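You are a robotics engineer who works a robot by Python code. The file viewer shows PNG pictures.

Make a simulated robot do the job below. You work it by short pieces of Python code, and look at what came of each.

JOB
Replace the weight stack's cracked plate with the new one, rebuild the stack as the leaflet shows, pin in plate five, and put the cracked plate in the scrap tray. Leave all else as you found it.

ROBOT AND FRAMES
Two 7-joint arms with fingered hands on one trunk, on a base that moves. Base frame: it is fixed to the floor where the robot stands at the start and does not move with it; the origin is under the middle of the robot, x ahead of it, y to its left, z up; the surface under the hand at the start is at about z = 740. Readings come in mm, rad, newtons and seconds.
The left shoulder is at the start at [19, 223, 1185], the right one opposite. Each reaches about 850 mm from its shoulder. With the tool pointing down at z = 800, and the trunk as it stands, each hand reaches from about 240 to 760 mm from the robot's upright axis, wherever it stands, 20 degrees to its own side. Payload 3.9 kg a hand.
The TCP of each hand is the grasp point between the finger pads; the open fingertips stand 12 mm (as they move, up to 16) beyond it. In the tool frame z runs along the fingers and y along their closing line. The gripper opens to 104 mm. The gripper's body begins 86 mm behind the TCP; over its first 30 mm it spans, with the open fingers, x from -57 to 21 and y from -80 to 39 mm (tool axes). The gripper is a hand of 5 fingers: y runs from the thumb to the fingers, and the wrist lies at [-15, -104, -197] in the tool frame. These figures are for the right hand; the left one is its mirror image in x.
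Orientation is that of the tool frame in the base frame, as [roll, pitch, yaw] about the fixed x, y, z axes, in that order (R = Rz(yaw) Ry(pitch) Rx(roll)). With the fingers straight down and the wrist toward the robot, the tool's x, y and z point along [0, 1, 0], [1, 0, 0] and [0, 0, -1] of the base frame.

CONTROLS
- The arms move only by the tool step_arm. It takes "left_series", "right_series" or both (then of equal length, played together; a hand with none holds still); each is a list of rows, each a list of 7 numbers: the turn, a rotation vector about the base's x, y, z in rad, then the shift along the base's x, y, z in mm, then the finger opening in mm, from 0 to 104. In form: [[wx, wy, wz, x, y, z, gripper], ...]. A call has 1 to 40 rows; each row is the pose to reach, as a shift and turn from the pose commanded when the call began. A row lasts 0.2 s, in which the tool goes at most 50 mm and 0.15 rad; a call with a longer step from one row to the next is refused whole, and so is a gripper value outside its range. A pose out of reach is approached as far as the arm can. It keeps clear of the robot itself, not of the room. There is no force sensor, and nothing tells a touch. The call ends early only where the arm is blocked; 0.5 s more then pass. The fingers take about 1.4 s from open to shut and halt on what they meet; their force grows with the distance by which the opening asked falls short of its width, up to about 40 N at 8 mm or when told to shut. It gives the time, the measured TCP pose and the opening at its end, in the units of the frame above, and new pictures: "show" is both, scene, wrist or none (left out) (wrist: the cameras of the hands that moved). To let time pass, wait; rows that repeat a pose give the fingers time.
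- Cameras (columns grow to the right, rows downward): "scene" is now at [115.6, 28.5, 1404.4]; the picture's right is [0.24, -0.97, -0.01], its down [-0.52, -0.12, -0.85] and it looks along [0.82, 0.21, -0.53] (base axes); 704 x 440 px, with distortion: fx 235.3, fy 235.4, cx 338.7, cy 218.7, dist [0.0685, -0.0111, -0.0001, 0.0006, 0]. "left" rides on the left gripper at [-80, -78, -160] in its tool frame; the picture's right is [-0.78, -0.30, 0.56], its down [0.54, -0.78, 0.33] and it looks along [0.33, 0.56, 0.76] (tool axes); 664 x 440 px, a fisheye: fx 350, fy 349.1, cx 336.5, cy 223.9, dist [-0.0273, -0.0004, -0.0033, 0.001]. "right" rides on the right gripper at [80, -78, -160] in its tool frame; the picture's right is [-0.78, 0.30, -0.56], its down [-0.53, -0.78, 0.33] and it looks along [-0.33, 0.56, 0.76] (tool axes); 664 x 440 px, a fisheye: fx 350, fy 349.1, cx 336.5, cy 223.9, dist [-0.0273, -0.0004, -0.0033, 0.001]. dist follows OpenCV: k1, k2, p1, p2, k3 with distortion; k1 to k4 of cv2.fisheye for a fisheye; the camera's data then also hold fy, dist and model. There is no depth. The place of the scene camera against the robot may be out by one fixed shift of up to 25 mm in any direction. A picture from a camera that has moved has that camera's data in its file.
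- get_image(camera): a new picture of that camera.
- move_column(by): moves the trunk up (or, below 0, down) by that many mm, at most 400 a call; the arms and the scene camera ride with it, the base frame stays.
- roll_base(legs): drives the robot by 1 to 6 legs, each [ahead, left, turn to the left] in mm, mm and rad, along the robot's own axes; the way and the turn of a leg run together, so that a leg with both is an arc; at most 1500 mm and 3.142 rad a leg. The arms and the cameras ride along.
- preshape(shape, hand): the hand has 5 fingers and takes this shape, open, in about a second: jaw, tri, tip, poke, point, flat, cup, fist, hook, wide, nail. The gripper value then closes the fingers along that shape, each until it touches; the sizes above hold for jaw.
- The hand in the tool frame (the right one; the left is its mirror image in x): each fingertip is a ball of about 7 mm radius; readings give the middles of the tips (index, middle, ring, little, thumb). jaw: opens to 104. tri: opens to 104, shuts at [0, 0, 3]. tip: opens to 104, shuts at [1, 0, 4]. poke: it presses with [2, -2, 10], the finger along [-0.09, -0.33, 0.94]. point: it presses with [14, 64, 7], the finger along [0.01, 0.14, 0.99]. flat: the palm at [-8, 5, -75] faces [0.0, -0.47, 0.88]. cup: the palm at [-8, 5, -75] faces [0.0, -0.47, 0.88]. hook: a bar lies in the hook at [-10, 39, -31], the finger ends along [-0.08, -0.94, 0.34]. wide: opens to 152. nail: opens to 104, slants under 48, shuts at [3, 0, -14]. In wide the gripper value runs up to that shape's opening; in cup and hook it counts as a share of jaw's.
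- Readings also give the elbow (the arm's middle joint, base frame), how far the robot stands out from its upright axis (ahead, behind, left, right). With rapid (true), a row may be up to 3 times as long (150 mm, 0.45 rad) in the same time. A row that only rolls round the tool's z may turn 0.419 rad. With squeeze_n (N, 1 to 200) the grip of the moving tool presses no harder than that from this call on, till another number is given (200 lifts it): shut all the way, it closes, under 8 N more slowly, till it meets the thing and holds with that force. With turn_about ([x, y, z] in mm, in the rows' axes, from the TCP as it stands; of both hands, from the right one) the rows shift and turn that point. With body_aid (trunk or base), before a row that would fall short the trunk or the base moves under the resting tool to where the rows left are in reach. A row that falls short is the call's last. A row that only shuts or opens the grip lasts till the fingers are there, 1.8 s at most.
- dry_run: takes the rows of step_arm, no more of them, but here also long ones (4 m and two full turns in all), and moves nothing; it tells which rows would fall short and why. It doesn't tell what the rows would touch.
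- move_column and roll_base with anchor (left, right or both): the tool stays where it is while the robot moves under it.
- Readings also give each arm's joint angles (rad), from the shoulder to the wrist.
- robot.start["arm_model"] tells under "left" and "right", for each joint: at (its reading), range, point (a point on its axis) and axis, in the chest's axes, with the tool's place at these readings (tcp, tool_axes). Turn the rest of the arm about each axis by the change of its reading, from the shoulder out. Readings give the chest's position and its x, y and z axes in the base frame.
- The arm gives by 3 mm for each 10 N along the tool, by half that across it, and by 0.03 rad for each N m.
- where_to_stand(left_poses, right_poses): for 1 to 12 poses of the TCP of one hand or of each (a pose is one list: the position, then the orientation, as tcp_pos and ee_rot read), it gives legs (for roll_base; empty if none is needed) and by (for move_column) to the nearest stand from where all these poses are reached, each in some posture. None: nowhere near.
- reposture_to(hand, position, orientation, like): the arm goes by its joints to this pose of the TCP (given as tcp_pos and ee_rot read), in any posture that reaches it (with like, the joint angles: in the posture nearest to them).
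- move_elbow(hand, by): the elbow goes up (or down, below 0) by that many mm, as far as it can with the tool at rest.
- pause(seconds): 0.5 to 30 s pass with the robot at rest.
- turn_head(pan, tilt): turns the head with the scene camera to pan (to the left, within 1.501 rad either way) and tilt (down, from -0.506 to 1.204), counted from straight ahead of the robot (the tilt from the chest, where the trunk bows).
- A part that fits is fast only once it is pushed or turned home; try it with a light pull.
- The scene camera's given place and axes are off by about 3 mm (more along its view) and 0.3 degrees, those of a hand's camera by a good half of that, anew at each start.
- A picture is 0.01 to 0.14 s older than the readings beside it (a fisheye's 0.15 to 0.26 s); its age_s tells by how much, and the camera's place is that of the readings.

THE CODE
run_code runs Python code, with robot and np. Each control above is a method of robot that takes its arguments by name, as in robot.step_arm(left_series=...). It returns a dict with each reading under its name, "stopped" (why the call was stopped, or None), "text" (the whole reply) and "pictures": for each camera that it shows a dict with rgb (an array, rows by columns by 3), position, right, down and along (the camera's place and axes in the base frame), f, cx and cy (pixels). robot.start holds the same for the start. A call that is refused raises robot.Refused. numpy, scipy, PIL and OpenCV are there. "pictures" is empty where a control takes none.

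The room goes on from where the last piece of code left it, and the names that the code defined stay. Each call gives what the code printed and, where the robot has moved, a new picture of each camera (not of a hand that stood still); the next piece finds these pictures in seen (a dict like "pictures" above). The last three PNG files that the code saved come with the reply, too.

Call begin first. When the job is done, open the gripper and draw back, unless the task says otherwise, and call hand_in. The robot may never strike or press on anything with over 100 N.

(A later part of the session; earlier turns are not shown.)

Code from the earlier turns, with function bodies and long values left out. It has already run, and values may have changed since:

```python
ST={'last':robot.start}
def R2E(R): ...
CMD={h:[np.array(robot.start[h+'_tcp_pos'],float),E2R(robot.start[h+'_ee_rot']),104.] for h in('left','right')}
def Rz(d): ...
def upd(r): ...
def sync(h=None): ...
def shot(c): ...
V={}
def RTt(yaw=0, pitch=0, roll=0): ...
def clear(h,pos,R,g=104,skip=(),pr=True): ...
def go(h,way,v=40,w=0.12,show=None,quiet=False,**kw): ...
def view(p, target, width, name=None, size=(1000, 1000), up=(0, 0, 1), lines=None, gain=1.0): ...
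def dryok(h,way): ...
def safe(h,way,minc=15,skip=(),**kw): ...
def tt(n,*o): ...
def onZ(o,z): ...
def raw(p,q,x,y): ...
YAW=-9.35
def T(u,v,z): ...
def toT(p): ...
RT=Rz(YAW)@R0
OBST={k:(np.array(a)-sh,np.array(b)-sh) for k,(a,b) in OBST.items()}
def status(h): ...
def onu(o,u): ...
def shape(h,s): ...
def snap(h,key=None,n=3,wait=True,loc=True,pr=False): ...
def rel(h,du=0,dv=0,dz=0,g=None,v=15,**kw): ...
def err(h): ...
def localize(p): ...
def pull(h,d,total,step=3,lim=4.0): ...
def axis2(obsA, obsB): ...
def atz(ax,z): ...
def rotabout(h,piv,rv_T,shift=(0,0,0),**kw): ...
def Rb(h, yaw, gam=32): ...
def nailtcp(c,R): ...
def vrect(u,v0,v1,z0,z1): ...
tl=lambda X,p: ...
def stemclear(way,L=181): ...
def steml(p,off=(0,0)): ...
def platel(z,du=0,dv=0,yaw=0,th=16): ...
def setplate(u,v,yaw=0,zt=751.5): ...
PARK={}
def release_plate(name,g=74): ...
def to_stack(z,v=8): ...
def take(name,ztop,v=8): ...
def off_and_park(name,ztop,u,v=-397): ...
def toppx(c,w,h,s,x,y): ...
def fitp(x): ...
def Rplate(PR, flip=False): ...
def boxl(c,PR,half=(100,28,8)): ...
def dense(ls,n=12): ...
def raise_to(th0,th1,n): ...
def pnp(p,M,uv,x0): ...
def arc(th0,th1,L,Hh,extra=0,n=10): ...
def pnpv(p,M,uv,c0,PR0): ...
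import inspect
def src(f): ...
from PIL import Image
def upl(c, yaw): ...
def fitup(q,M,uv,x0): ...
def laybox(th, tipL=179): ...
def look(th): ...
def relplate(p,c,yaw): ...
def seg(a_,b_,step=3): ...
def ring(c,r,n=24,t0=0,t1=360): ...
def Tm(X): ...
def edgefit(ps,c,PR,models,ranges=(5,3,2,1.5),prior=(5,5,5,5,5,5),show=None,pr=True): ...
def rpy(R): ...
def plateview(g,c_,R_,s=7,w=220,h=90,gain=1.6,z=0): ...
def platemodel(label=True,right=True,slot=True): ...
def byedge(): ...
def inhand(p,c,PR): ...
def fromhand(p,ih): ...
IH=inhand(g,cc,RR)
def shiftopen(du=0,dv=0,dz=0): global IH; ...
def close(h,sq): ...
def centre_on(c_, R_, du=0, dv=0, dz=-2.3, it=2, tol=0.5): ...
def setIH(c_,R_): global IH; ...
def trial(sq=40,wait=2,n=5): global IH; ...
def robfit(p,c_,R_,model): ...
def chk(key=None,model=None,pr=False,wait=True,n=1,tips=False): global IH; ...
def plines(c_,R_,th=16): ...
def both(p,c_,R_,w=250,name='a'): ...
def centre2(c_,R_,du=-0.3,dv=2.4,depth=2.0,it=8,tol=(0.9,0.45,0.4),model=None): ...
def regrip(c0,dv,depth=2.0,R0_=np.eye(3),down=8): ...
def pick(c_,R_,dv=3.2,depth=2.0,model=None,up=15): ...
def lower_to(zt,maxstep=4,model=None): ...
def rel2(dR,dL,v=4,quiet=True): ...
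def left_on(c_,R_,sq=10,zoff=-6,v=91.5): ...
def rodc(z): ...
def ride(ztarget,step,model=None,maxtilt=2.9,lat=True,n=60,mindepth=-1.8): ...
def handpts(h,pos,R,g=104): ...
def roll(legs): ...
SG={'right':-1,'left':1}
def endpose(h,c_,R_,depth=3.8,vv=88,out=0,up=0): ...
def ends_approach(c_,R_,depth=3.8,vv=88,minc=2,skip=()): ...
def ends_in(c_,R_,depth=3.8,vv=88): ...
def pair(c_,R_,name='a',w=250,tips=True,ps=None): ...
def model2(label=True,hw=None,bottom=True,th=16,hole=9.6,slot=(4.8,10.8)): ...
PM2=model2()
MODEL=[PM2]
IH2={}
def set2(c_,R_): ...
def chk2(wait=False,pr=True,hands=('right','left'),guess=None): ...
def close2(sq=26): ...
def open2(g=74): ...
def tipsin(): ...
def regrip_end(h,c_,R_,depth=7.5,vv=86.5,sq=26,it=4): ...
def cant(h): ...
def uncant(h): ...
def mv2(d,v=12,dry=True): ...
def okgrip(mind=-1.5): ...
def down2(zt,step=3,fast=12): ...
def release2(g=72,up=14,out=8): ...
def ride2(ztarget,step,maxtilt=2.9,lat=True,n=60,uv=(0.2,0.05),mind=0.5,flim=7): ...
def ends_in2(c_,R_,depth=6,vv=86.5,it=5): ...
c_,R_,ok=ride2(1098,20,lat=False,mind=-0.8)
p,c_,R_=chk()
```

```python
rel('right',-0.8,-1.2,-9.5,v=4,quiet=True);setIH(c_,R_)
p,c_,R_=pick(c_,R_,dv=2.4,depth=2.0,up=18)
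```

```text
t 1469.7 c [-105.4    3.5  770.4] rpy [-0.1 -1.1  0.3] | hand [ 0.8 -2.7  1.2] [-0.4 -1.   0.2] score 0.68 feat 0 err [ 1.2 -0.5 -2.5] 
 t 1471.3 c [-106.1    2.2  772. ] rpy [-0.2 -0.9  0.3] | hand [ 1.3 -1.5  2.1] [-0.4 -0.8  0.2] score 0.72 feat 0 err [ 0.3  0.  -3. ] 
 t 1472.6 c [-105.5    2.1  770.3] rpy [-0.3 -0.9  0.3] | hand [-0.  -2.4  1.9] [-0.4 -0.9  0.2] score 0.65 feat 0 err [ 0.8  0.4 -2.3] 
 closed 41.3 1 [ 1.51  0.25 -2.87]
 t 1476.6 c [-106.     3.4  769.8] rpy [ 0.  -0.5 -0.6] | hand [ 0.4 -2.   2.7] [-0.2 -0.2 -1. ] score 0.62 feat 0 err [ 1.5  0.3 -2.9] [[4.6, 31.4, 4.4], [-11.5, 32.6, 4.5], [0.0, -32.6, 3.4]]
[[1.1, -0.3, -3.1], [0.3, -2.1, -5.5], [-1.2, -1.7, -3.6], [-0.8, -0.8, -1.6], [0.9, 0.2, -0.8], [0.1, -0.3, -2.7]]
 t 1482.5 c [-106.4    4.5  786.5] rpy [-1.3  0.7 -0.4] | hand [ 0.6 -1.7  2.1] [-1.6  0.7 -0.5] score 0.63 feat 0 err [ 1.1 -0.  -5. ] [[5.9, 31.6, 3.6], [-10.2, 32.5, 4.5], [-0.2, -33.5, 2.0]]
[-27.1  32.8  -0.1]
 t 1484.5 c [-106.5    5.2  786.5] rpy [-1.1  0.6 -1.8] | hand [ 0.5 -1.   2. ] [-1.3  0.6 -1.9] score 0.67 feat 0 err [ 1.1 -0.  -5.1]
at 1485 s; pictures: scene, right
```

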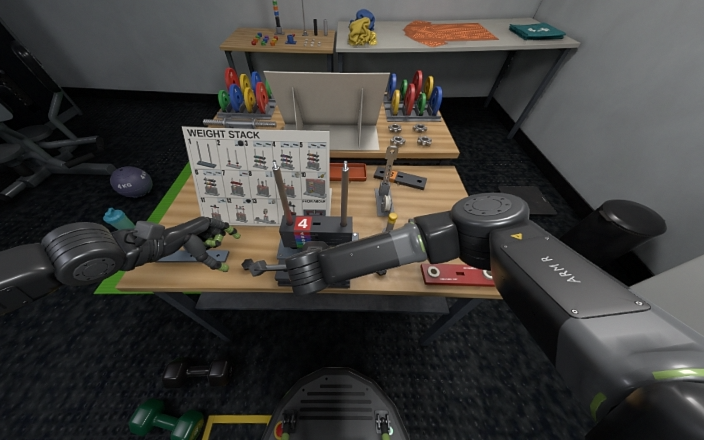

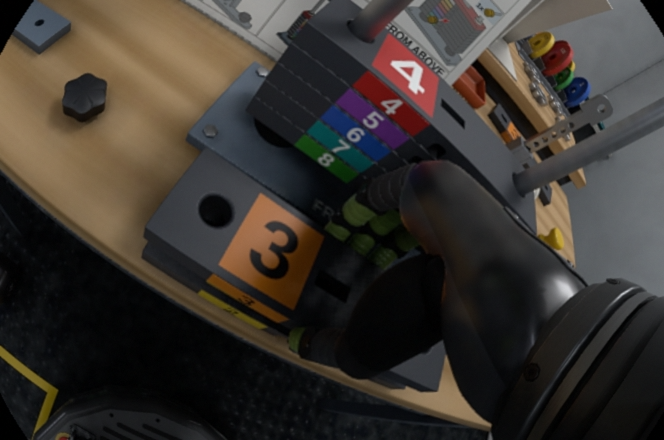

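```python
def carry(pts,v=14,model=None,minc=10,skip=()):
    for w_ in pts:
        R=RTt(w_[3]) if len(w_)>3 else None
        safe('right',[(T(*w_[:3]),R)],v=v,w=0.05,minc=minc,quiet=True,skip=skip);p,c_,R_=chk(wait=False,model=model)
        if ST['sc']<0.35 or abs(rpy(R_)[0])>5.5 or IH[0][2]<-2: raise RuntimeError('grip check')
    return p,c_,R_
def put(zt,model=None,g=72,up=40):
    p,c_,R_=chk(model=model,wait=False)
    if c_[2]-zt>14: rel('right',dz=-(c_[2]-zt-11),v=6,quiet=True)
    p,c_,R_=chk(model=model);e0=err('right')[0][2]
    for i in range(10):
        d=c_[2]-zt
        if (d<1.0 and abs(rpy(R_)[0])<0.8) or err('right')[0][2]-e0>5: break
        rel('right',dz=-min(3.5,max(d,0)+1.2),v=2,quiet=True);p,c_,R_=chk(model=model,wait=False)
    go('right',[(None,None,0)],squeeze_n=6,quiet=True);upd(robot.pause(seconds=0.5))
    go('right',[(None,None,g)],quiet=True);c_[2]=zt;R_=Rz(rpy(R_)[2]);setIH(c_,R_);p,c_,R_=chk(model=model,wait=False)
    rel('right',dz=up,v=12,quiet=True);return c_,R_
p,c_,R_=carry([(-104,0,802,0),(-98,-150,802),(-75,-300,802),(-10,-400,800),(170,-402,790)])
c_,R_=put(755.3);PARK['cracked']=(c_.copy(),R_.copy())
```

```text
min clear 10 at [-105.38    2.53  794.93]
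clear {'table': (42, 1), 'base': (55, 1), 'plates': (28, 9), 'rodR': (52, 10), 'front': (10, 1)}
every row is in reach
 t 1485.4 c [-103.5    0.4  802.7] rpy [-1.4  0.7 -1.9] | hand [ 0.4 -0.9  2.2] [-1.5  0.7 -2. ] score 0.69 feat 0 err [-0.7  0.5 -3.5] 
min clear 17 at [-103.45  -13.64  802.  ]
clear {'table': (49, 1), 'base': (59, 1), 'plates': (29, 9), 'rodR': (46, 10), 'front': (17, 1)}
every row is in reach
 t 1488.2 c [ -96.9 -152.1  801.1] rpy [-0.6  1.3  0.4] | hand [ 0.6 -2.   2. ] [-0.9  1.3  0.2] score 0.79 feat 0 err [ 1.8 -0.4 -3.4] 
min clear 25 at [ -75. -300.  802.]
clear {'table': (49, 1), 'head': (25, 1)}
every row is in reach
 t 1491.5 c [ -74.  -302.6  800.9] rpy [-0.6  1.9 -1. ] | hand [ 0.5 -1.   2.1] [-0.8  1.8 -1.1] score 0.79 feat 0 err [ 1.4 -0.1 -5.9] 
min clear 25 at [ -66.87 -312.5   801.75]
clear {'table': (49, 1), 'head': (25, 1)}
every row is in reach
 t 1494.2 c [  -9.8 -400.3  800.5] rpy [-0.7  2.2 -1.1] | hand [ 0.4 -0.8  2.2] [-1.   2.1 -1.4] score 0.82 feat 0 err [-0.3 -1.4 -3.9] 
min clear 25 at [ 100.77 -401.23  793.85]
clear {'table': (41, 1), 'p1': (25, 1)}
every row is in reach
 t 1497.5 c [ 168.6 -403.9  789. ] rpy [-0.7  2.7 -1.4] | hand [ 0.5 -0.8  2.3] [-1.   2.5 -1.6] score 0.86 feat 0 err [-0.5 -1.3 -4.4] 
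 t 1497.5 c [ 168.6 -403.9  789. ] rpy [-0.7  2.7 -1.4] | hand [ 0.5 -0.8  2.3] [-1.   2.5 -1.6] score 0.87 feat 0 err [-0.5 -1.3 -4.4] 
 t 1499.2 c [ 169.3 -401.7  766.5] rpy [-2.6  2.7 -1.5] | hand [ 0.  -0.6  3.4] [-2.9  2.6 -1.7] score 0.78 feat 0 err [-0.   1.3 -5.1] 
 t 1500.0 c [ 169.7 -402.3  765.9] rpy [-3.1  2.7 -1.8] | hand [-0.2 -0.5  4. ] [-3.4  2.7 -1.8] score 0.72 feat 0 err [ 0.4 -0.1 -3.1] 
 t 1501.7 c [ 171.4 -402.1  760.8] rpy [-1.7  2.5 -1.2] | hand [ 0.3 -0.7  2.2] [-1.9  2.3 -1.3] score 0.81 feat 0 err [ 1.2  1.4 -4.2] 
 t 1502.4 c [ 170.8 -401.3  756.3] rpy [-0.8  2.4 -1.1] | hand [ 0.3 -0.8  2.3] [-1.1  2.3 -1.2] score 0.85 feat 0 err [ 2.3 -0.  -4.1] 
 t 1502.9 c [ 170.8 -401.2  756.3] rpy [ 0.1  2.3 -1. ] | hand [ 0.3 -0.9  2.4] [-0.3  2.2 -1.2] score 0.84 feat 0 err [ 2.4  0.2 -1.9] 
 t 1506.5 c [ 170.  -402.   756.7] rpy [ 0.2 -0.1 -1.3] | hand [-1.3 -1.4  1.8] [-0.  -0.1 -1.5] score 0.83 feat 0 err [ 1.8  0.8 -2.1]
at 1508 s; pictures: scene, right
```

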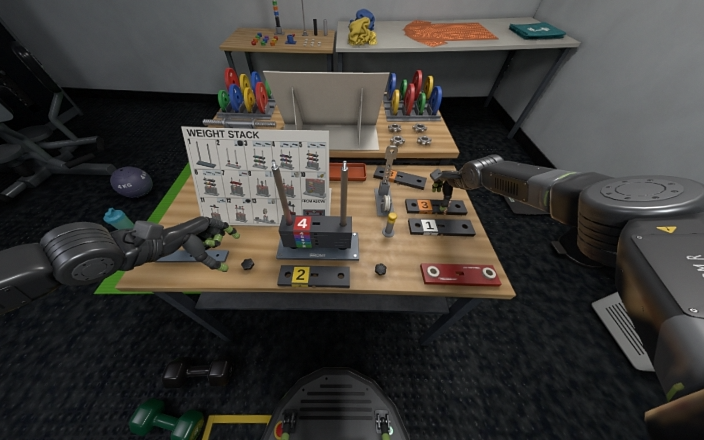

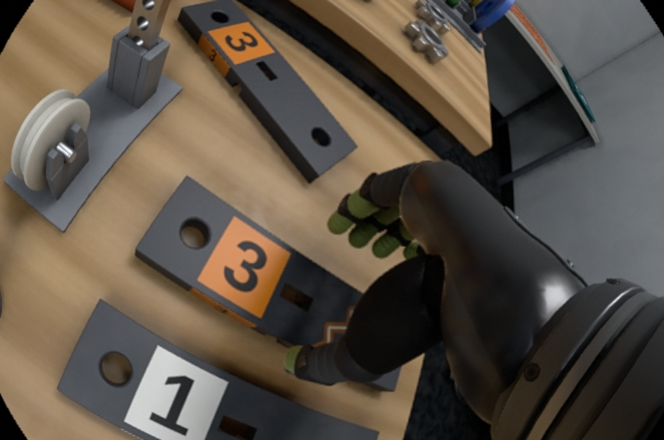

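```python
OBST['cracked']=(np.array([139,-503,739.]),np.array([201,-301,756.]))
OBST['front']=(np.array([-136,-97,739.]),np.array([-77,105,756.]))
print(ST['last']['stands out'],ST['last']['trunk travel left (down, up)'],ST['last']['robot x, y, heading'])
p=snap('right',n=2);cn,Rn=edgefit(p,[329,-297,755.3],Rz(-21.8),PM2,ranges=(6,4,3,2),prior=(5,5,0.01,0.01,0.01,5))
view(p,T(*cn),280,gain=1.6,size=(1000,800),lines=plines(cn,Rn),name='a')
def P6(pos,R): return [*map(float,pos),*map(float,R2E(R))]
poses=[endpose('right',cn,Rn,3.5,86),endpose('right',np.array([305,-402,755.3]),Rz(-12),3.5,86),(T(305,-400,753),RTt(-12)),(T(305,-400,800),RTt(-12))]
for q in poses: clear('right',q[0],q[1],70)
r=robot.where_to_stand(right_poses=[P6(*q) for q in poses]);print(r['text'][:400])
```

```text
[744.0, 363.0, 616.0, 455.0] [-307.0, 85.0] [135.5, 226.8, -0.147]
 fit n 230 mad 0.38 c [ 326.68 -298.65  755.3 ] rpy [  0.    -0.   -21.03]
clear {'table': (-12, 2), 'cracked': (39, 5)}
clear {'table': (-12, 2), 'cracked': (33, 5)}
clear {'table': (0, 1), 'stem': (31, 14), 'cracked': (54, 4)}
clear {'table': (47, 1), 'stem': (32, 14)}
legs: [[75.0, -75.0, 0.0]]
by: -300.0
at 1508 s; pictures: scene, a.png
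```

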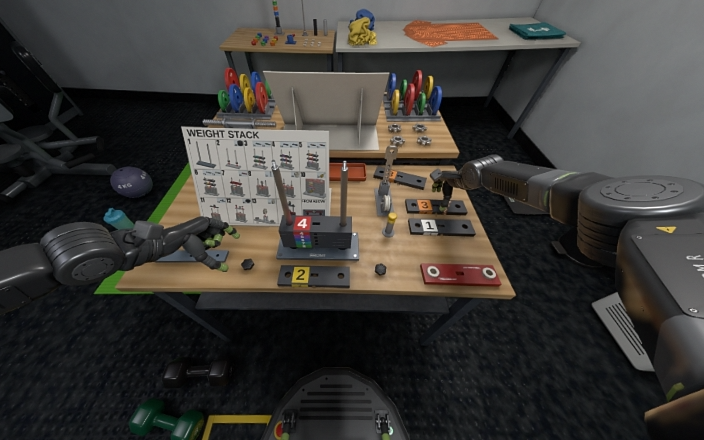

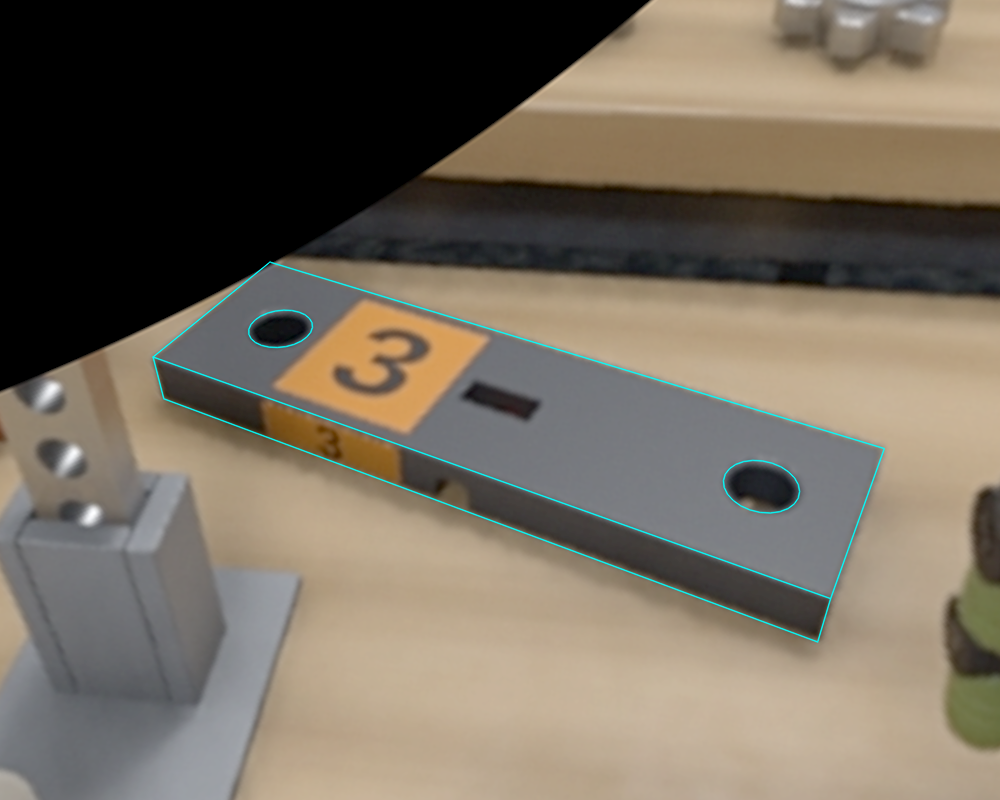

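```python
safe('right',[(T(130,-400,900),RT)],v=30,quiet=True)
safe('left',[(T(-200,220,900),RTt(0,0,-40))],v=30,quiet=True)
s=shot('scene');l=snap('left',n=1,loc=False)
im=(255*(s['rgb'][230:440,90:560]/255.)**0.5).astype(np.uint8);Image.fromarray(im).resize((1880,840),Image.BICUBIC).save('a.png')
im=(255*(l['rgb']/255.)**0.5).astype(np.uint8);Image.fromarray(im).resize((1328,880),Image.BICUBIC).save('b.png')
print(ST['last']['stands out'],toT(s['position']))
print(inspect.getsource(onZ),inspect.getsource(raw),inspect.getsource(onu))
```

```text
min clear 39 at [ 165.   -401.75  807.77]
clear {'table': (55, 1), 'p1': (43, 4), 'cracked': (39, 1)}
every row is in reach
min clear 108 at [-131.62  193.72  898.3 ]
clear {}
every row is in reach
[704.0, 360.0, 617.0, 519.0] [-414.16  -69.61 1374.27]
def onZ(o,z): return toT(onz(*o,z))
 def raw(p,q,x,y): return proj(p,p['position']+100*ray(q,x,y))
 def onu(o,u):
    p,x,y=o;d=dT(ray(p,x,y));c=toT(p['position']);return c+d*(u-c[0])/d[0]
at 1512 s; pictures: scene, right, left, a.png, b.png
```

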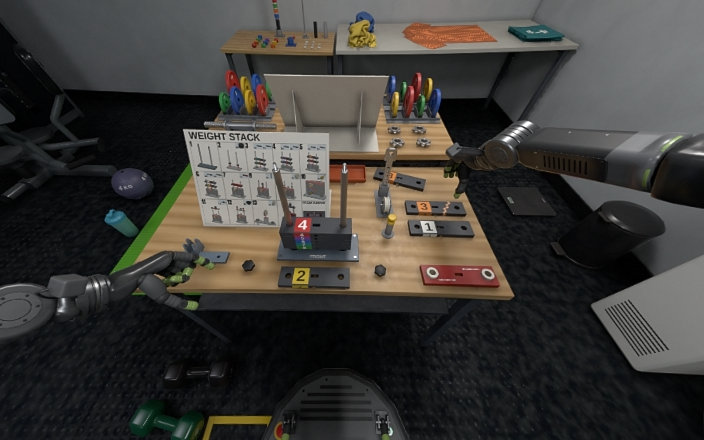

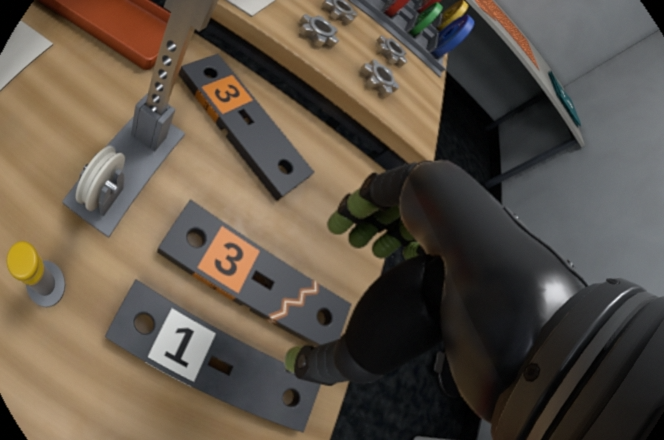

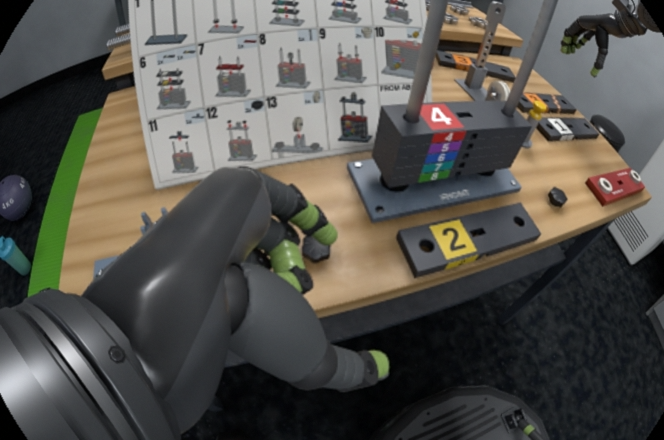

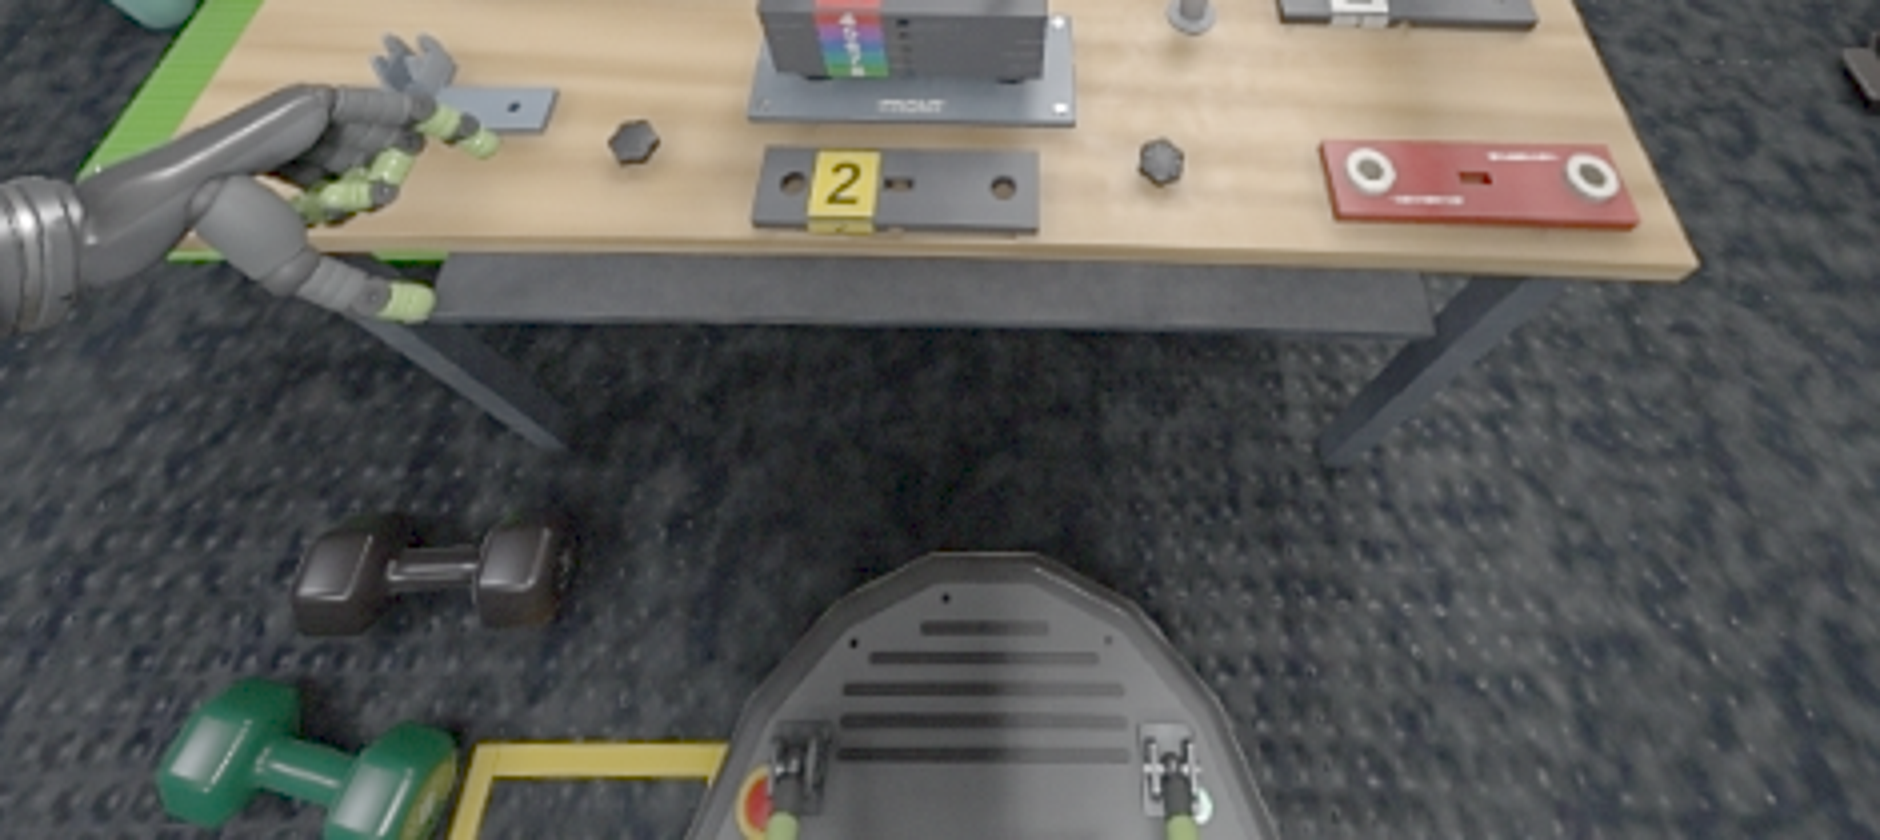

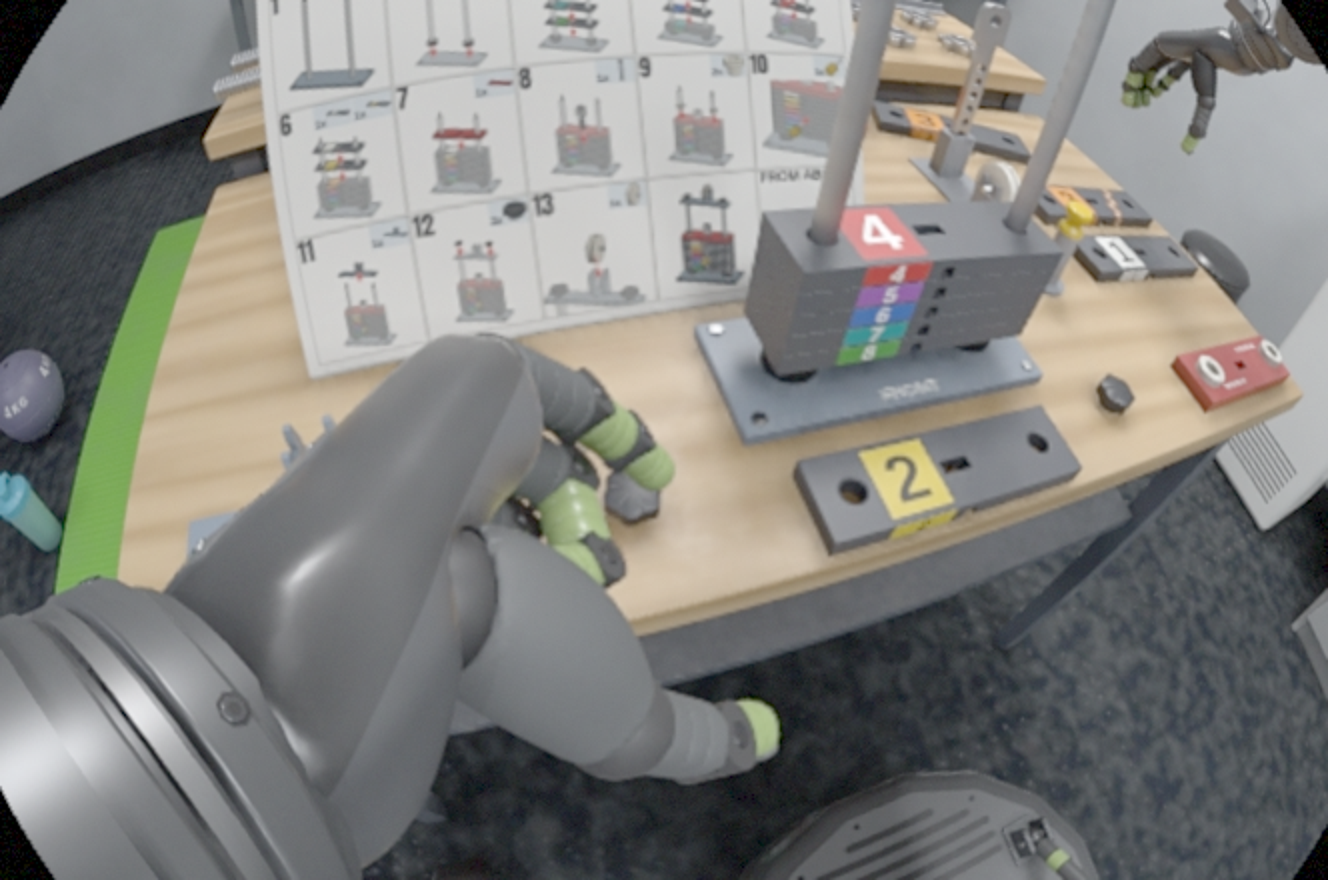

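```python
tt('shelf corner',(s,448.3,313.8),(l,565,259))
tt('leg foot',(s,90+1328/4,230+462/4),(l,1008/2,645/2))
tt('base nose R',(s,90+1032/4,230+553/4),(l,990/2,775/2))
tt('base nose L',(s,90+935/4,230+553/4),(l,915/2,778/2))
for z in (150,200,250,300): print(z,onZ((s,336,368),z),onZ((s,336,311.5),z),onZ((s,90+1275/4,230+835/4),z))
print(onZ((s,90+570/4,230+575/4),40),onZ((s,90+565/4,230+450/4),0))
```

```text
shelf corner [ -92.87 -482.51  437.94] [0.7, 0.9]
leg foot [-113.93 -482.83   40.12] [0.9, 1.1]
base nose R [-288.06  -96.14  462.58] [1.8, 2.5]
base nose L [-272.73  -20.85  452.99] [4.0, 5.4]
150 [-238.47  -54.95  150.  ] [ -1.99 -49.11 150.  ] [-446.11 -329.35  150.  ]
200 [-245.64  -55.55  200.  ] [-18.83 -49.94 200.  ] [-444.81 -318.74  200.  ]
250 [-252.82  -56.15  250.  ] [-35.66 -50.78 250.  ] [-443.5  -308.13  250.  ]
300 [-260.    -56.75  300.  ] [-52.49 -51.62 300.  ] [-442.2  -297.53  300.  ]
[-247.27  427.98   40.  ] [-110.29  492.81    0.  ]
at 1512 s; pictures: none, as the robot has not moved
```

```python
for sh in ((110,-100,0),(110,-100,-60),(110,-100,-120),(130,-150,-60)):
    d=Rz(YAW)@np.array(sh,float);print(sh,end=' ')
    way=[(poses[0][0]-d+[0,0,80],poses[0][1])]+[(q[0]-d,q[1]) for q in poses[:2]]+[(poses[2][0]-d+[0,0,60],poses[2][1]),(poses[2][0]-d,poses[2][1]),(T(-10,-400,800)-d,RT),(T(-106,4,800)-d,RT)]
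    dryok('right',way)
```

```text
(110, -100, 0) right hand would fall short: row 3 (row 3: the arm is stretched; short by 25.0 mm and 0.035 rad; another posture of the arm reaches the last pose; with body_aid the robot looks for a place from which the rows are in reach)
(110, -100, -60) every row is in reach
(110, -100, -120) every row is in reach
(130, -150, -60) right hand would fall short: row 7 (row 7: the arm would meet the robot's body; short by 10.0 mm and 0.0 rad; another posture of the arm reaches the last pose; with body_aid the robot looks for a place from which the rows are in reach)
at 1512 s; pictures: scene
```

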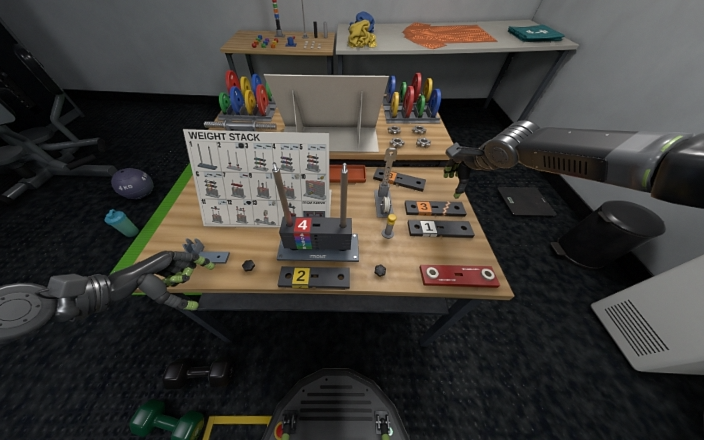

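```python
safe('left',[(T(-230,400,1030),RTt(-20,0,-35))],v=35,quiet=True)
safe('right',[(T(90,-330,1010),RT)],v=35,quiet=True)
roll([[110,-100,0]])
r=upd(robot.move_column(by=-80));print(r['stopped']);sync();status('right');status('left')
shape('right','tip');go('right',[(None,None,74)],quiet=True)
pos,R=endpose('right',cn,Rn,3.5,86,out=25,up=60);pos2,_=endpose('right',cn,Rn,3.5,86,out=6,up=18)
OBST['new']=(np.array([270,-400,739.]),np.array([390,-195,756.]))
safe('right',[(pos,R,74),(pos2,R,74,10)],v=25,minc=3)
MODEL[0]=PM2
p=snap('right',n=1);IH2['right']=inhand(p,cn,Rn);cn,Rn=chk2(hands=('right',))
view(ST['ps']['right'],T(*cn),280,gain=1.6,size=(1000,800),lines=plines(cn,Rn),name='a');
```

```text
min clear 154 at [-202.    232.    908.67]
clear {}
every row is in reach
min clear 124 at [ 102. -351.  977.]
clear {}
every row is in reach
None [231.3, 107.5, -0.141] [-391.96 -165.84    0.  ]
None
right t 1519.3 T [ 202.85 -425.65  927.8 ] err [0. 0. 0.] rot [0. 0. 0.] g 73.5 q [ 1.41  0.9  -1.16  1.67  1.   -1.3   0.74]
left t 1519.3 T [-118.01  301.88  950.3 ] err [0. 0. 0.] rot [0. 0. 0.] g 75.4 q [ 1.18  1.96 -1.3   1.76  2.6  -1.16 -0.63]
min clear 2 at [ 293.95 -384.63  769.8 ]
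clear {'table': (18, 0), 'cracked': (45, 4), 'new': (2, 0)}
Traceback (most recent call last):
  File "code170", line 8, in <module>
    safe('right',[(pos,R,74),(pos2,R,74,10)],v=25,minc=3)
    ~~~~^^^^^^^^^^^^^^^^^^^^^^^^^^^^^^^^^^^^^^^^^^^^^^^^^
  File "code18", line 8, in safe
    if pathclear(h,way,skip)<minc: raise RuntimeError('too close')
                                   ^^^^^^^^^^^^^^^^^^^^^^^^^^^^^^^
RuntimeError: too close
at 1522 s; pictures: scene, right, left
```

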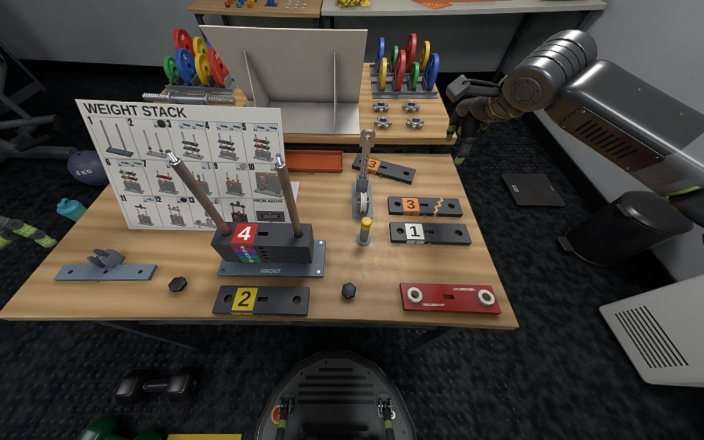

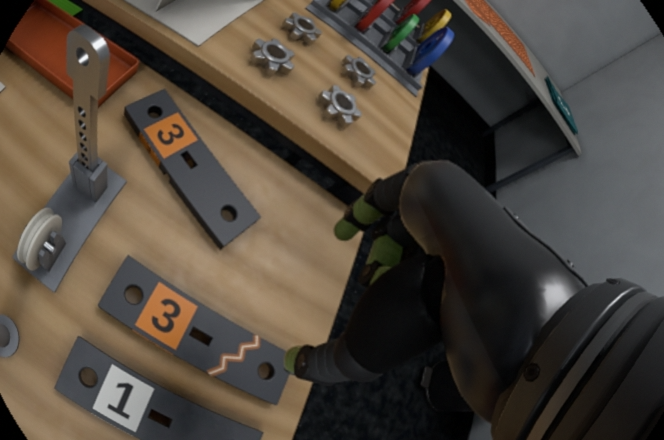

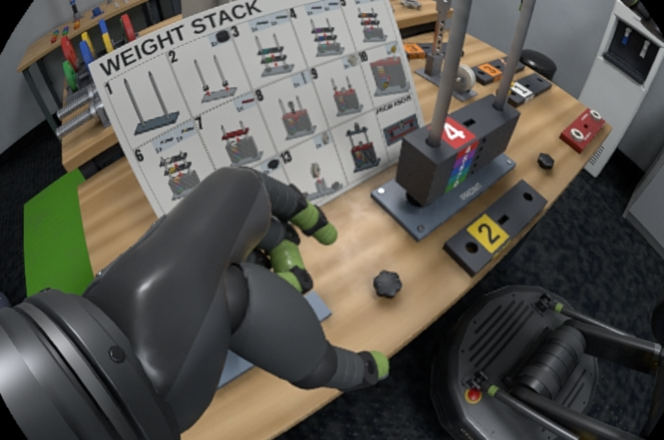

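```python
del OBST['new']
safe('right',[(pos,R,74),(pos2,R,74,10)],v=25,minc=10)
MODEL[0]=PM2
def set1(c_,R_,h='right'):
    p=snap(h,n=1);IH2[h]=inhand(p,np.array(c_,float),R_)
set1(cn,Rn);cn,Rn=chk2(hands=('right',))
for i in range(5):
    e=Rn@(np.array([0.7,-86.5,-2.8])-ST['tip']['right'])
    if ST['sc']<0.4: raise RuntimeError('fit')
    if np.abs(e).max()<0.9: break
    rel('right',*(e*0.85),v=4,quiet=True);set1(cn,Rn);cn,Rn=chk2(hands=('right',))
view(ST['ps']['right'],T(*cn),280,gain=1.6,size=(1000,800),lines=plines(cn,Rn),name='a');
```

```text
min clear 18 at [ 293.95 -384.63  769.8 ]
clear {'table': (18, 0), 'cracked': (45, 4)}
every row is in reach
right t 1524.4 T [ 295.49 -383.24  769.  ] err [ 1.55  1.39 -0.8 ] rot [-0.06 -0.16  0.08] g 77.1 q [ 1.04  0.68 -1.06  1.2   0.89 -0.66  1.12]
 t 1524.9 c [ 326.8 -298.5  755.8] rpy [ -0.2  -0.2 -21. ] | r [ -0.3 -90.6  13.9] s0.83 f0 e[0.7 1.7 0.1]
 t 1526.7 c [ 326.1 -297.9  757.1] rpy [ -0.3  -0.2 -20.9] | r [  1.1 -86.9   0.5] s0.83 f0 e[ 0.9  0.9 -1.2]
 t 1527.8 c [ 327.1 -299.3  756.7] rpy [ -0.2  -0.3 -21. ] | r [  0.4 -87.5  -2.3] s0.81 f0 e[ 0.7 -1.  -0.2]
at 1528 s; pictures: scene, right, a.png
```

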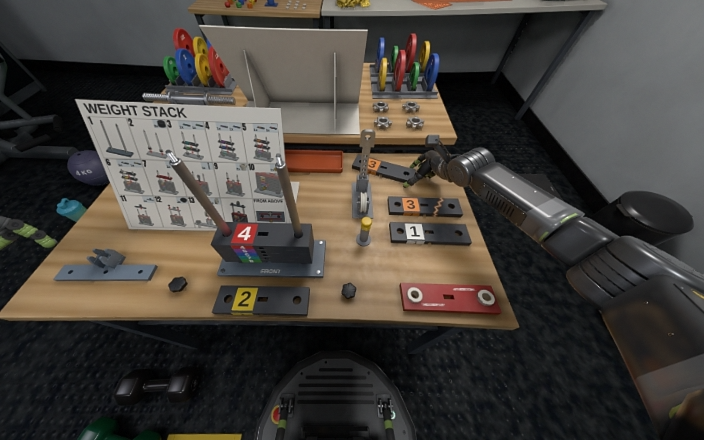

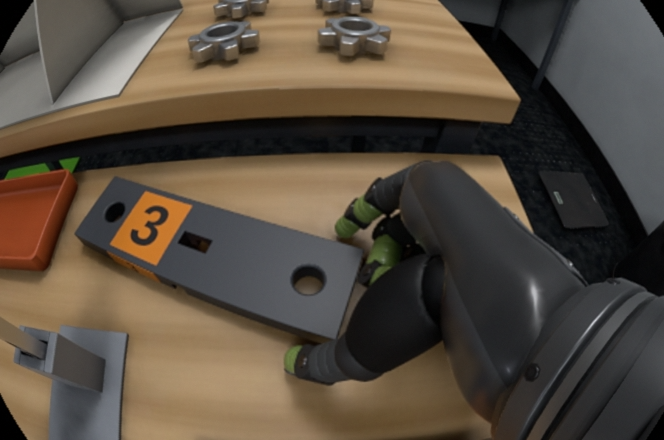

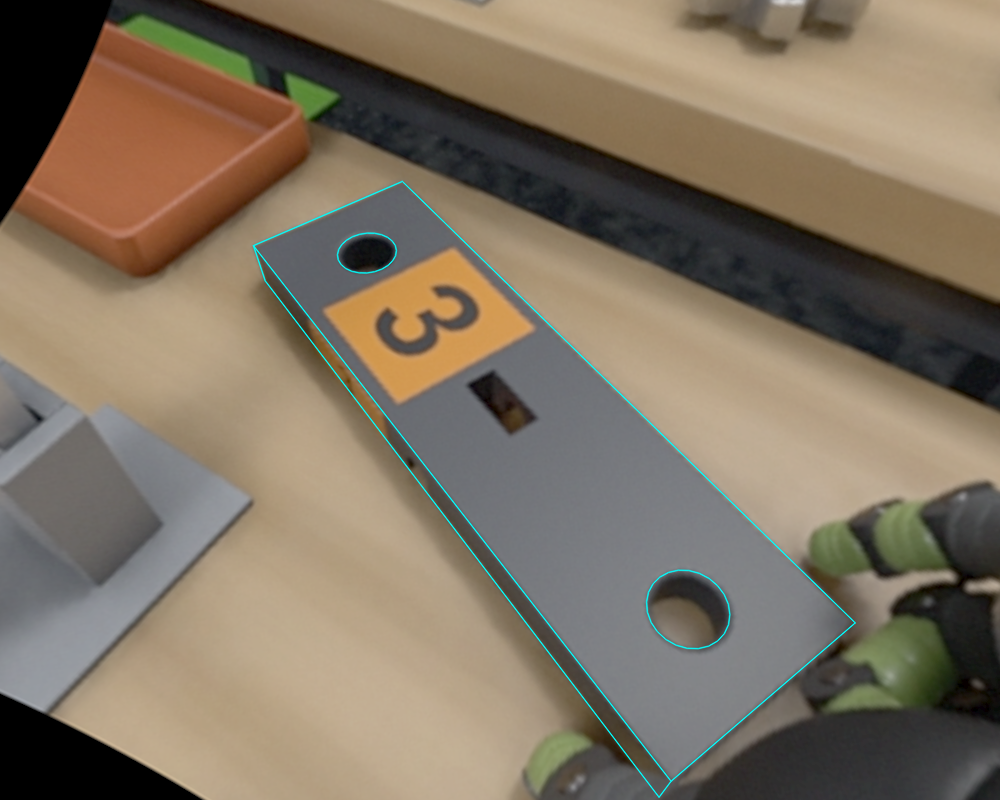

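```python
V['tray_r']=ST['ps']['right']
close('right',26);cn,Rn=chk2(hands=('right',))
rel('right',dz=5,v=2.5,quiet=True);cn,Rn=chk2(hands=('right',))
for tgt,yw in (((316,-350),-17),((305,-402),-12)):
    pos,R=endpose('right',np.array([tgt[0],tgt[1],755.3]),Rz(yw),3.5,86);pos[2]=CMD['right'][0][2]
    safe('right',[(pos,R)],v=6,w=0.03,minc=3,quiet=True);cn,Rn=chk2(hands=('right',))
    if ST['sc']<0.4 or abs(ST['tip']['right'][1])>95: raise RuntimeError('slip')
rel('right',dz=-4.5,v=2,quiet=True);cn,Rn=chk2(hands=('right',))
go('right',[(None,None,0)],squeeze_n=5,quiet=True);upd(robot.pause(seconds=0.5));go('right',[(None,None,72)],quiet=True)
cn[2]=755.5;Rn=Rz(rpy(Rn)[2]);set1(cn,Rn);cn,Rn=chk2(hands=('right',))
rel('right',0,-5,45,v=10,quiet=True);yn=rpy(Rn)[2]
safe('right',[(T(cn[0],cn[1]-15,830),RTt(yn))],v=20,quiet=True)
shape('right','jaw');go('right',[(None,None,74)],quiet=True)
safe('right',[(T(*(cn+Rn@[0,2.3,12])),RTt(yn),74)],v=12,minc=10)
setIH(cn,Rn);p,c_,R_=chk();view(p,T(*c_),280,gain=1.6,size=(1000,800),lines=plines(c_,R_),name='a');
```

```text
closed 45.1 1 [ 1.86  1.19 -0.14]
 t 1531.0 c [ 326.6 -298.1  756.4] rpy [ -0.2  -0.4 -21. ] | r [  0.1 -86.1  -2. ] s0.80 f0 e[ 1.9  1.2 -0.1]
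 t 1531.8 c [ 326.1 -299.8  756.2] rpy [ -0.3  -0.2 -21.5] | r [  0.2 -86.   -1.8] s0.81 f0 e[ 0.9  0.5 -3.9]
min clear 6 at [ 294.61 -394.09  757.74]
clear {'table': (6, 0), 'cracked': (53, 11)}
every row is in reach
 t 1534.0 c [ 315.6 -347.4  756.6] rpy [  0.2  -0.4 -17.1] | r [  0.2 -85.7  -1.3] s0.82 f0 e[-0.5  3.7 -4.5]
min clear 6 at [ 290.21 -445.79  757.74]
clear {'table': (6, 0), 'cracked': (52, 5)}
every row is in reach
 t 1536.1 c [ 304.5 -402.6  755.7] rpy [ -0.5  -0.1 -11.6] | r [  0.2 -85.5  -1.1] s0.83 f0 e[ 0.8  0.1 -3.4]
 t 1537.3 c [ 305.  -403.1  755. ] rpy [ -0.3  -0.4 -12. ] | r [  0.  -85.4  -1.8] s0.82 f0 e[ 0.5 -0.2  0.3]
 t 1540.7 c [ 305.9 -401.2  756.4] rpy [ -0.2  -0.2 -11.8] | r [ -1.2 -84.8  -3. ] s0.83 f0 e[-0.1  2.  -2.2]
min clear 51 at [ 289.72 -481.81  802.21]
clear {'table': (51, 0), 'cracked': (56, 4)}
every row is in reach
min clear 15 at [ 306.31 -398.87  768.39]
clear {'table': (15, 1), 'stem': (30, 14), 'cracked': (54, 4)}
every row is in reach
right t 1548.2 T [ 306.15 -397.5   766.3 ] err [-0.15  1.37 -2.09] rot [ 0.11 -0.06 -0.15] g 74.4 q [ 1.29  0.51 -1.31  1.01  0.77 -0.99  0.88]
 t 1549.2 c [ 305.  -404.6  755.6] rpy [  0.3   0.1 -11.9] | hand [  1.   -5.4 -13.4] [ 0.1  0.1 -0. ] score 0.82 feat 0 err [-0.2  1.6 -1.7]
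at 1549 s; pictures: scene, right, a.png
```

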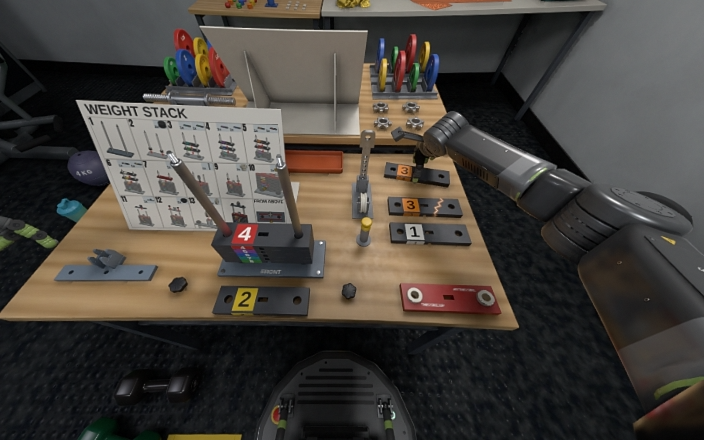

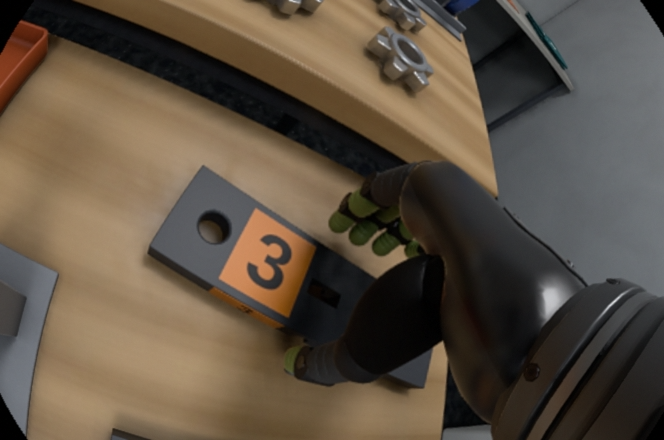

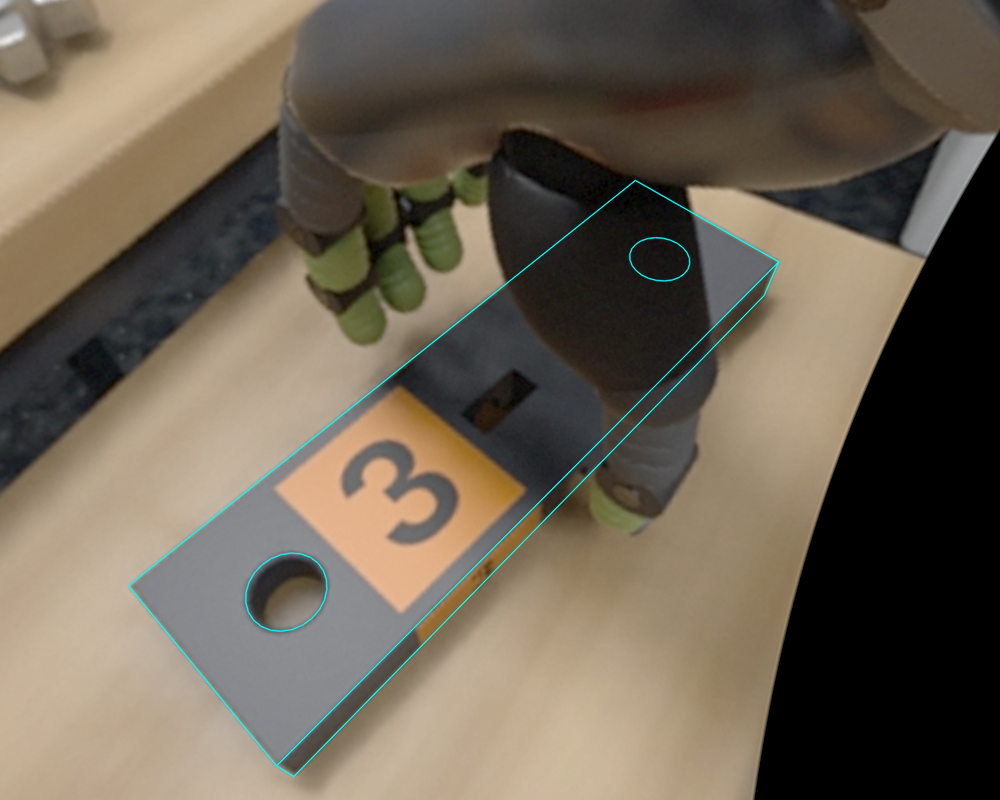

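```python
print(dryok('right',[(T(300,-408,795),RTt(-12)),(T(170,-408,795),RT),(T(-10,-400,800),RT),(T(-75,-300,802),RT),(T(-98,-150,802),RT),(T(-105,5,802),RT),(T(-105,5,768),RT)]))
e=Rz(rpy(R_)[2])@(IH[0]+np.array([-0.3,2.4,-1.0]));rel('right',*e,v=4,quiet=True);setIH(c_,R_)
p,c_,R_=pick(c_,R_,dv=2.6,depth=2.0,up=18)
```

```text
right hand would fall short: row 4, 5 (row 4: joint 4 at its end (1 is at the shoulder); short by 57.0 mm and 0.0 rad; another posture of the arm reaches the last pose; with body_aid the robot looks for a place from which the rows are in reach)
False
 t 1551.5 c [ 305.6 -404.5  755.2] rpy [  0.3   0.3 -12. ] | hand [-0.9 -3.1  0.5] [ 0.1  0.3 -0. ] score 0.80 feat 0 err [ 2.3  0.  -0.5] 
 t 1553.3 c [ 304.7 -402.9  755.7] rpy [  0.2   0.2 -11.8] | hand [-0.1 -2.1  1.2] [ 0.   0.2 -0.1] score 0.77 feat 0 err [0.9 0.4 1. ] 
 t 1554.7 c [ 306.  -403.4  755.4] rpy [  0.3   0.1 -11.9] | hand [-0.1 -2.8  2.4] [ 0.1  0.4 -0.1] score 0.79 feat 0 err [ 1.8  0.5 -0.5] 
 closed 41.8 2 [ 1.06  0.72 -1.43]
 t 1557.9 c [ 304.5 -403.8  756.2] rpy [  0.2  -0.  -12.2] | hand [ 0.4 -2.4  2.4] [-0.   0.3 -0.6] score 0.81 feat 0 err [ 1.1  0.7 -1.4] [[6.3, 32.7, 4.2], [-10.9, 32.5, 4.0], [-0.3, -33.0, 3.0]]
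[[-0.9, 0.3, -3.7], [-1.3, -1.1, -4.3], [-2.9, -1.2, -4.4], [-1.5, 1.1, 0.6], [-1.3, 0.6, 1.4], [-0.8, 0.7, -0.3]]
 t 1563.5 c [ 305.1 -403.2  772. ] rpy [ -0.1   0.2 -11.4] | hand [ 0.4 -2.9  1.3] [-0.3  0.3  0.4] score 0.85 feat 0 err [ 1.   1.1 -0.9] [[5.6, 32.6, 3.6], [-10.9, 32.5, 4.0], [-0.8, -32.6, 3.0]]
[-27.4  32.7   2.1]
 t 1565.5 c [ 305.1 -402.5  772.1] rpy [ -0.3  -0.1 -12.6] | hand [ 0.3 -2.3  1.5] [-0.6 -0.1 -0.8] score 0.79 feat 0 err [ 1.   1.2 -1.1]
at 1566 s; pictures: scene, right
```

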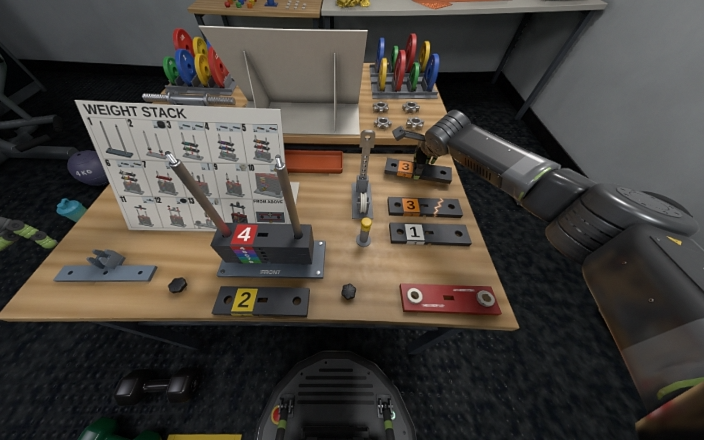

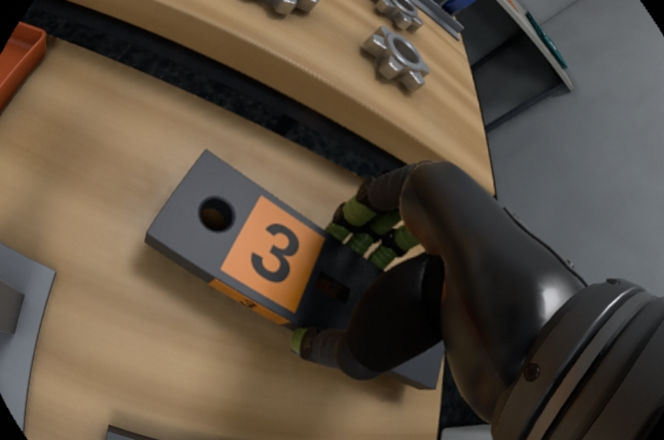

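```python
p,c_,R_=carry([(300,-408,792,-8),(200,-408,792,0),(80,-402,788)])
r=upd(robot.move_column(by=80,anchor='right'));print(r['stopped']);sync('left');status('right');p,c_,R_=chk()
r=upd(robot.roll_base(legs=[[-112,100,0]],anchor='right'));print(r['stopped'],toT(np.r_[r['robot x, y, heading'][:2],0]),r['robot x, y, heading']);sync('left');status('right');status('left');p,c_,R_=chk()
```

```text
min clear 28 at [ 302.74 -404.9   781.11]
clear {'table': (28, 1), 'stem': (38, 14)}
every row is in reach
 t 1566.4 c [ 299.8 -408.3  794.1] rpy [-0.3  0.2 -8.8] | hand [ 0.4 -2.2  1.1] [-0.5 -0.  -0.9] score 0.88 feat 0 err [-0.5  2.2 -0.1] 
min clear 24 at [ 200. -408.  792.]
clear {'table': (39, 1), 'cracked': (24, 1)}
every row is in reach
 t 1568.5 c [ 199.6 -408.4  791.8] rpy [-0.6  0.  -1. ] | hand [ 0.3 -2.1  0.6] [-0.8 -0.1 -1. ] score 0.83 feat 0 err [-1.2  0.5 -2.1] 
min clear 19 at [  93.33 -402.67  788.44]
clear {'table': (35, 1), 'p1': (19, 1), 'cracked': (39, 1)}
every row is in reach
 t 1571.3 c [  78.8 -403.4  789.9] rpy [-0.5 -0.2 -1. ] | hand [ 0.4 -2.2  0.4] [-0.8 -0.3 -1.1] score 0.79 feat 0 err [-1.8 -0.9  1. ] 
None
right t 1573.1 T [  79.04 -402.46  786.5 ] err [-0.96 -0.46 -1.5 ] rot [ 0.11  0.26 -0.03] g 40.4 q [ 0.96  0.99 -1.44  1.88  0.48 -0.98  1.23]
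 t 1573.6 c [  79.5 -404.3  788.7] rpy [-0.6 -0.4 -1.2] | hand [ 0.4 -2.1  0.1] [-0.9 -0.4 -1.1] score 0.78 feat 0 err [-0.6 -1.  -1. ] 
None [-509.    -61.26    0.  ] [132.8, 229.7, -0.142]
right t 1577.4 T [  81.89 -401.89  788.1 ] err [1.89 0.11 0.1 ] rot [ 0.17  0.26 -0.09] g 40.4 q [ 1.08  0.9  -1.43  1.32  0.89 -0.69  0.72]
left t 1577.4 T [-227.75  398.44 1029.2 ] err [0. 0. 0.] rot [0. 0. 0.] g 75.4 q [ 1.12  1.9  -1.3   1.72  2.57 -1.15 -0.61]
 t 1578.0 c [  82.1 -403.4  787.8] rpy [-0.8 -0.5 -1.4] | hand [ 0.3 -2.2 -0.2] [-1.1 -0.6 -1.4] score 0.79 feat 0 err [ 1.8  0.1 -0.1]
at 1578 s; pictures: scene, right, left
```

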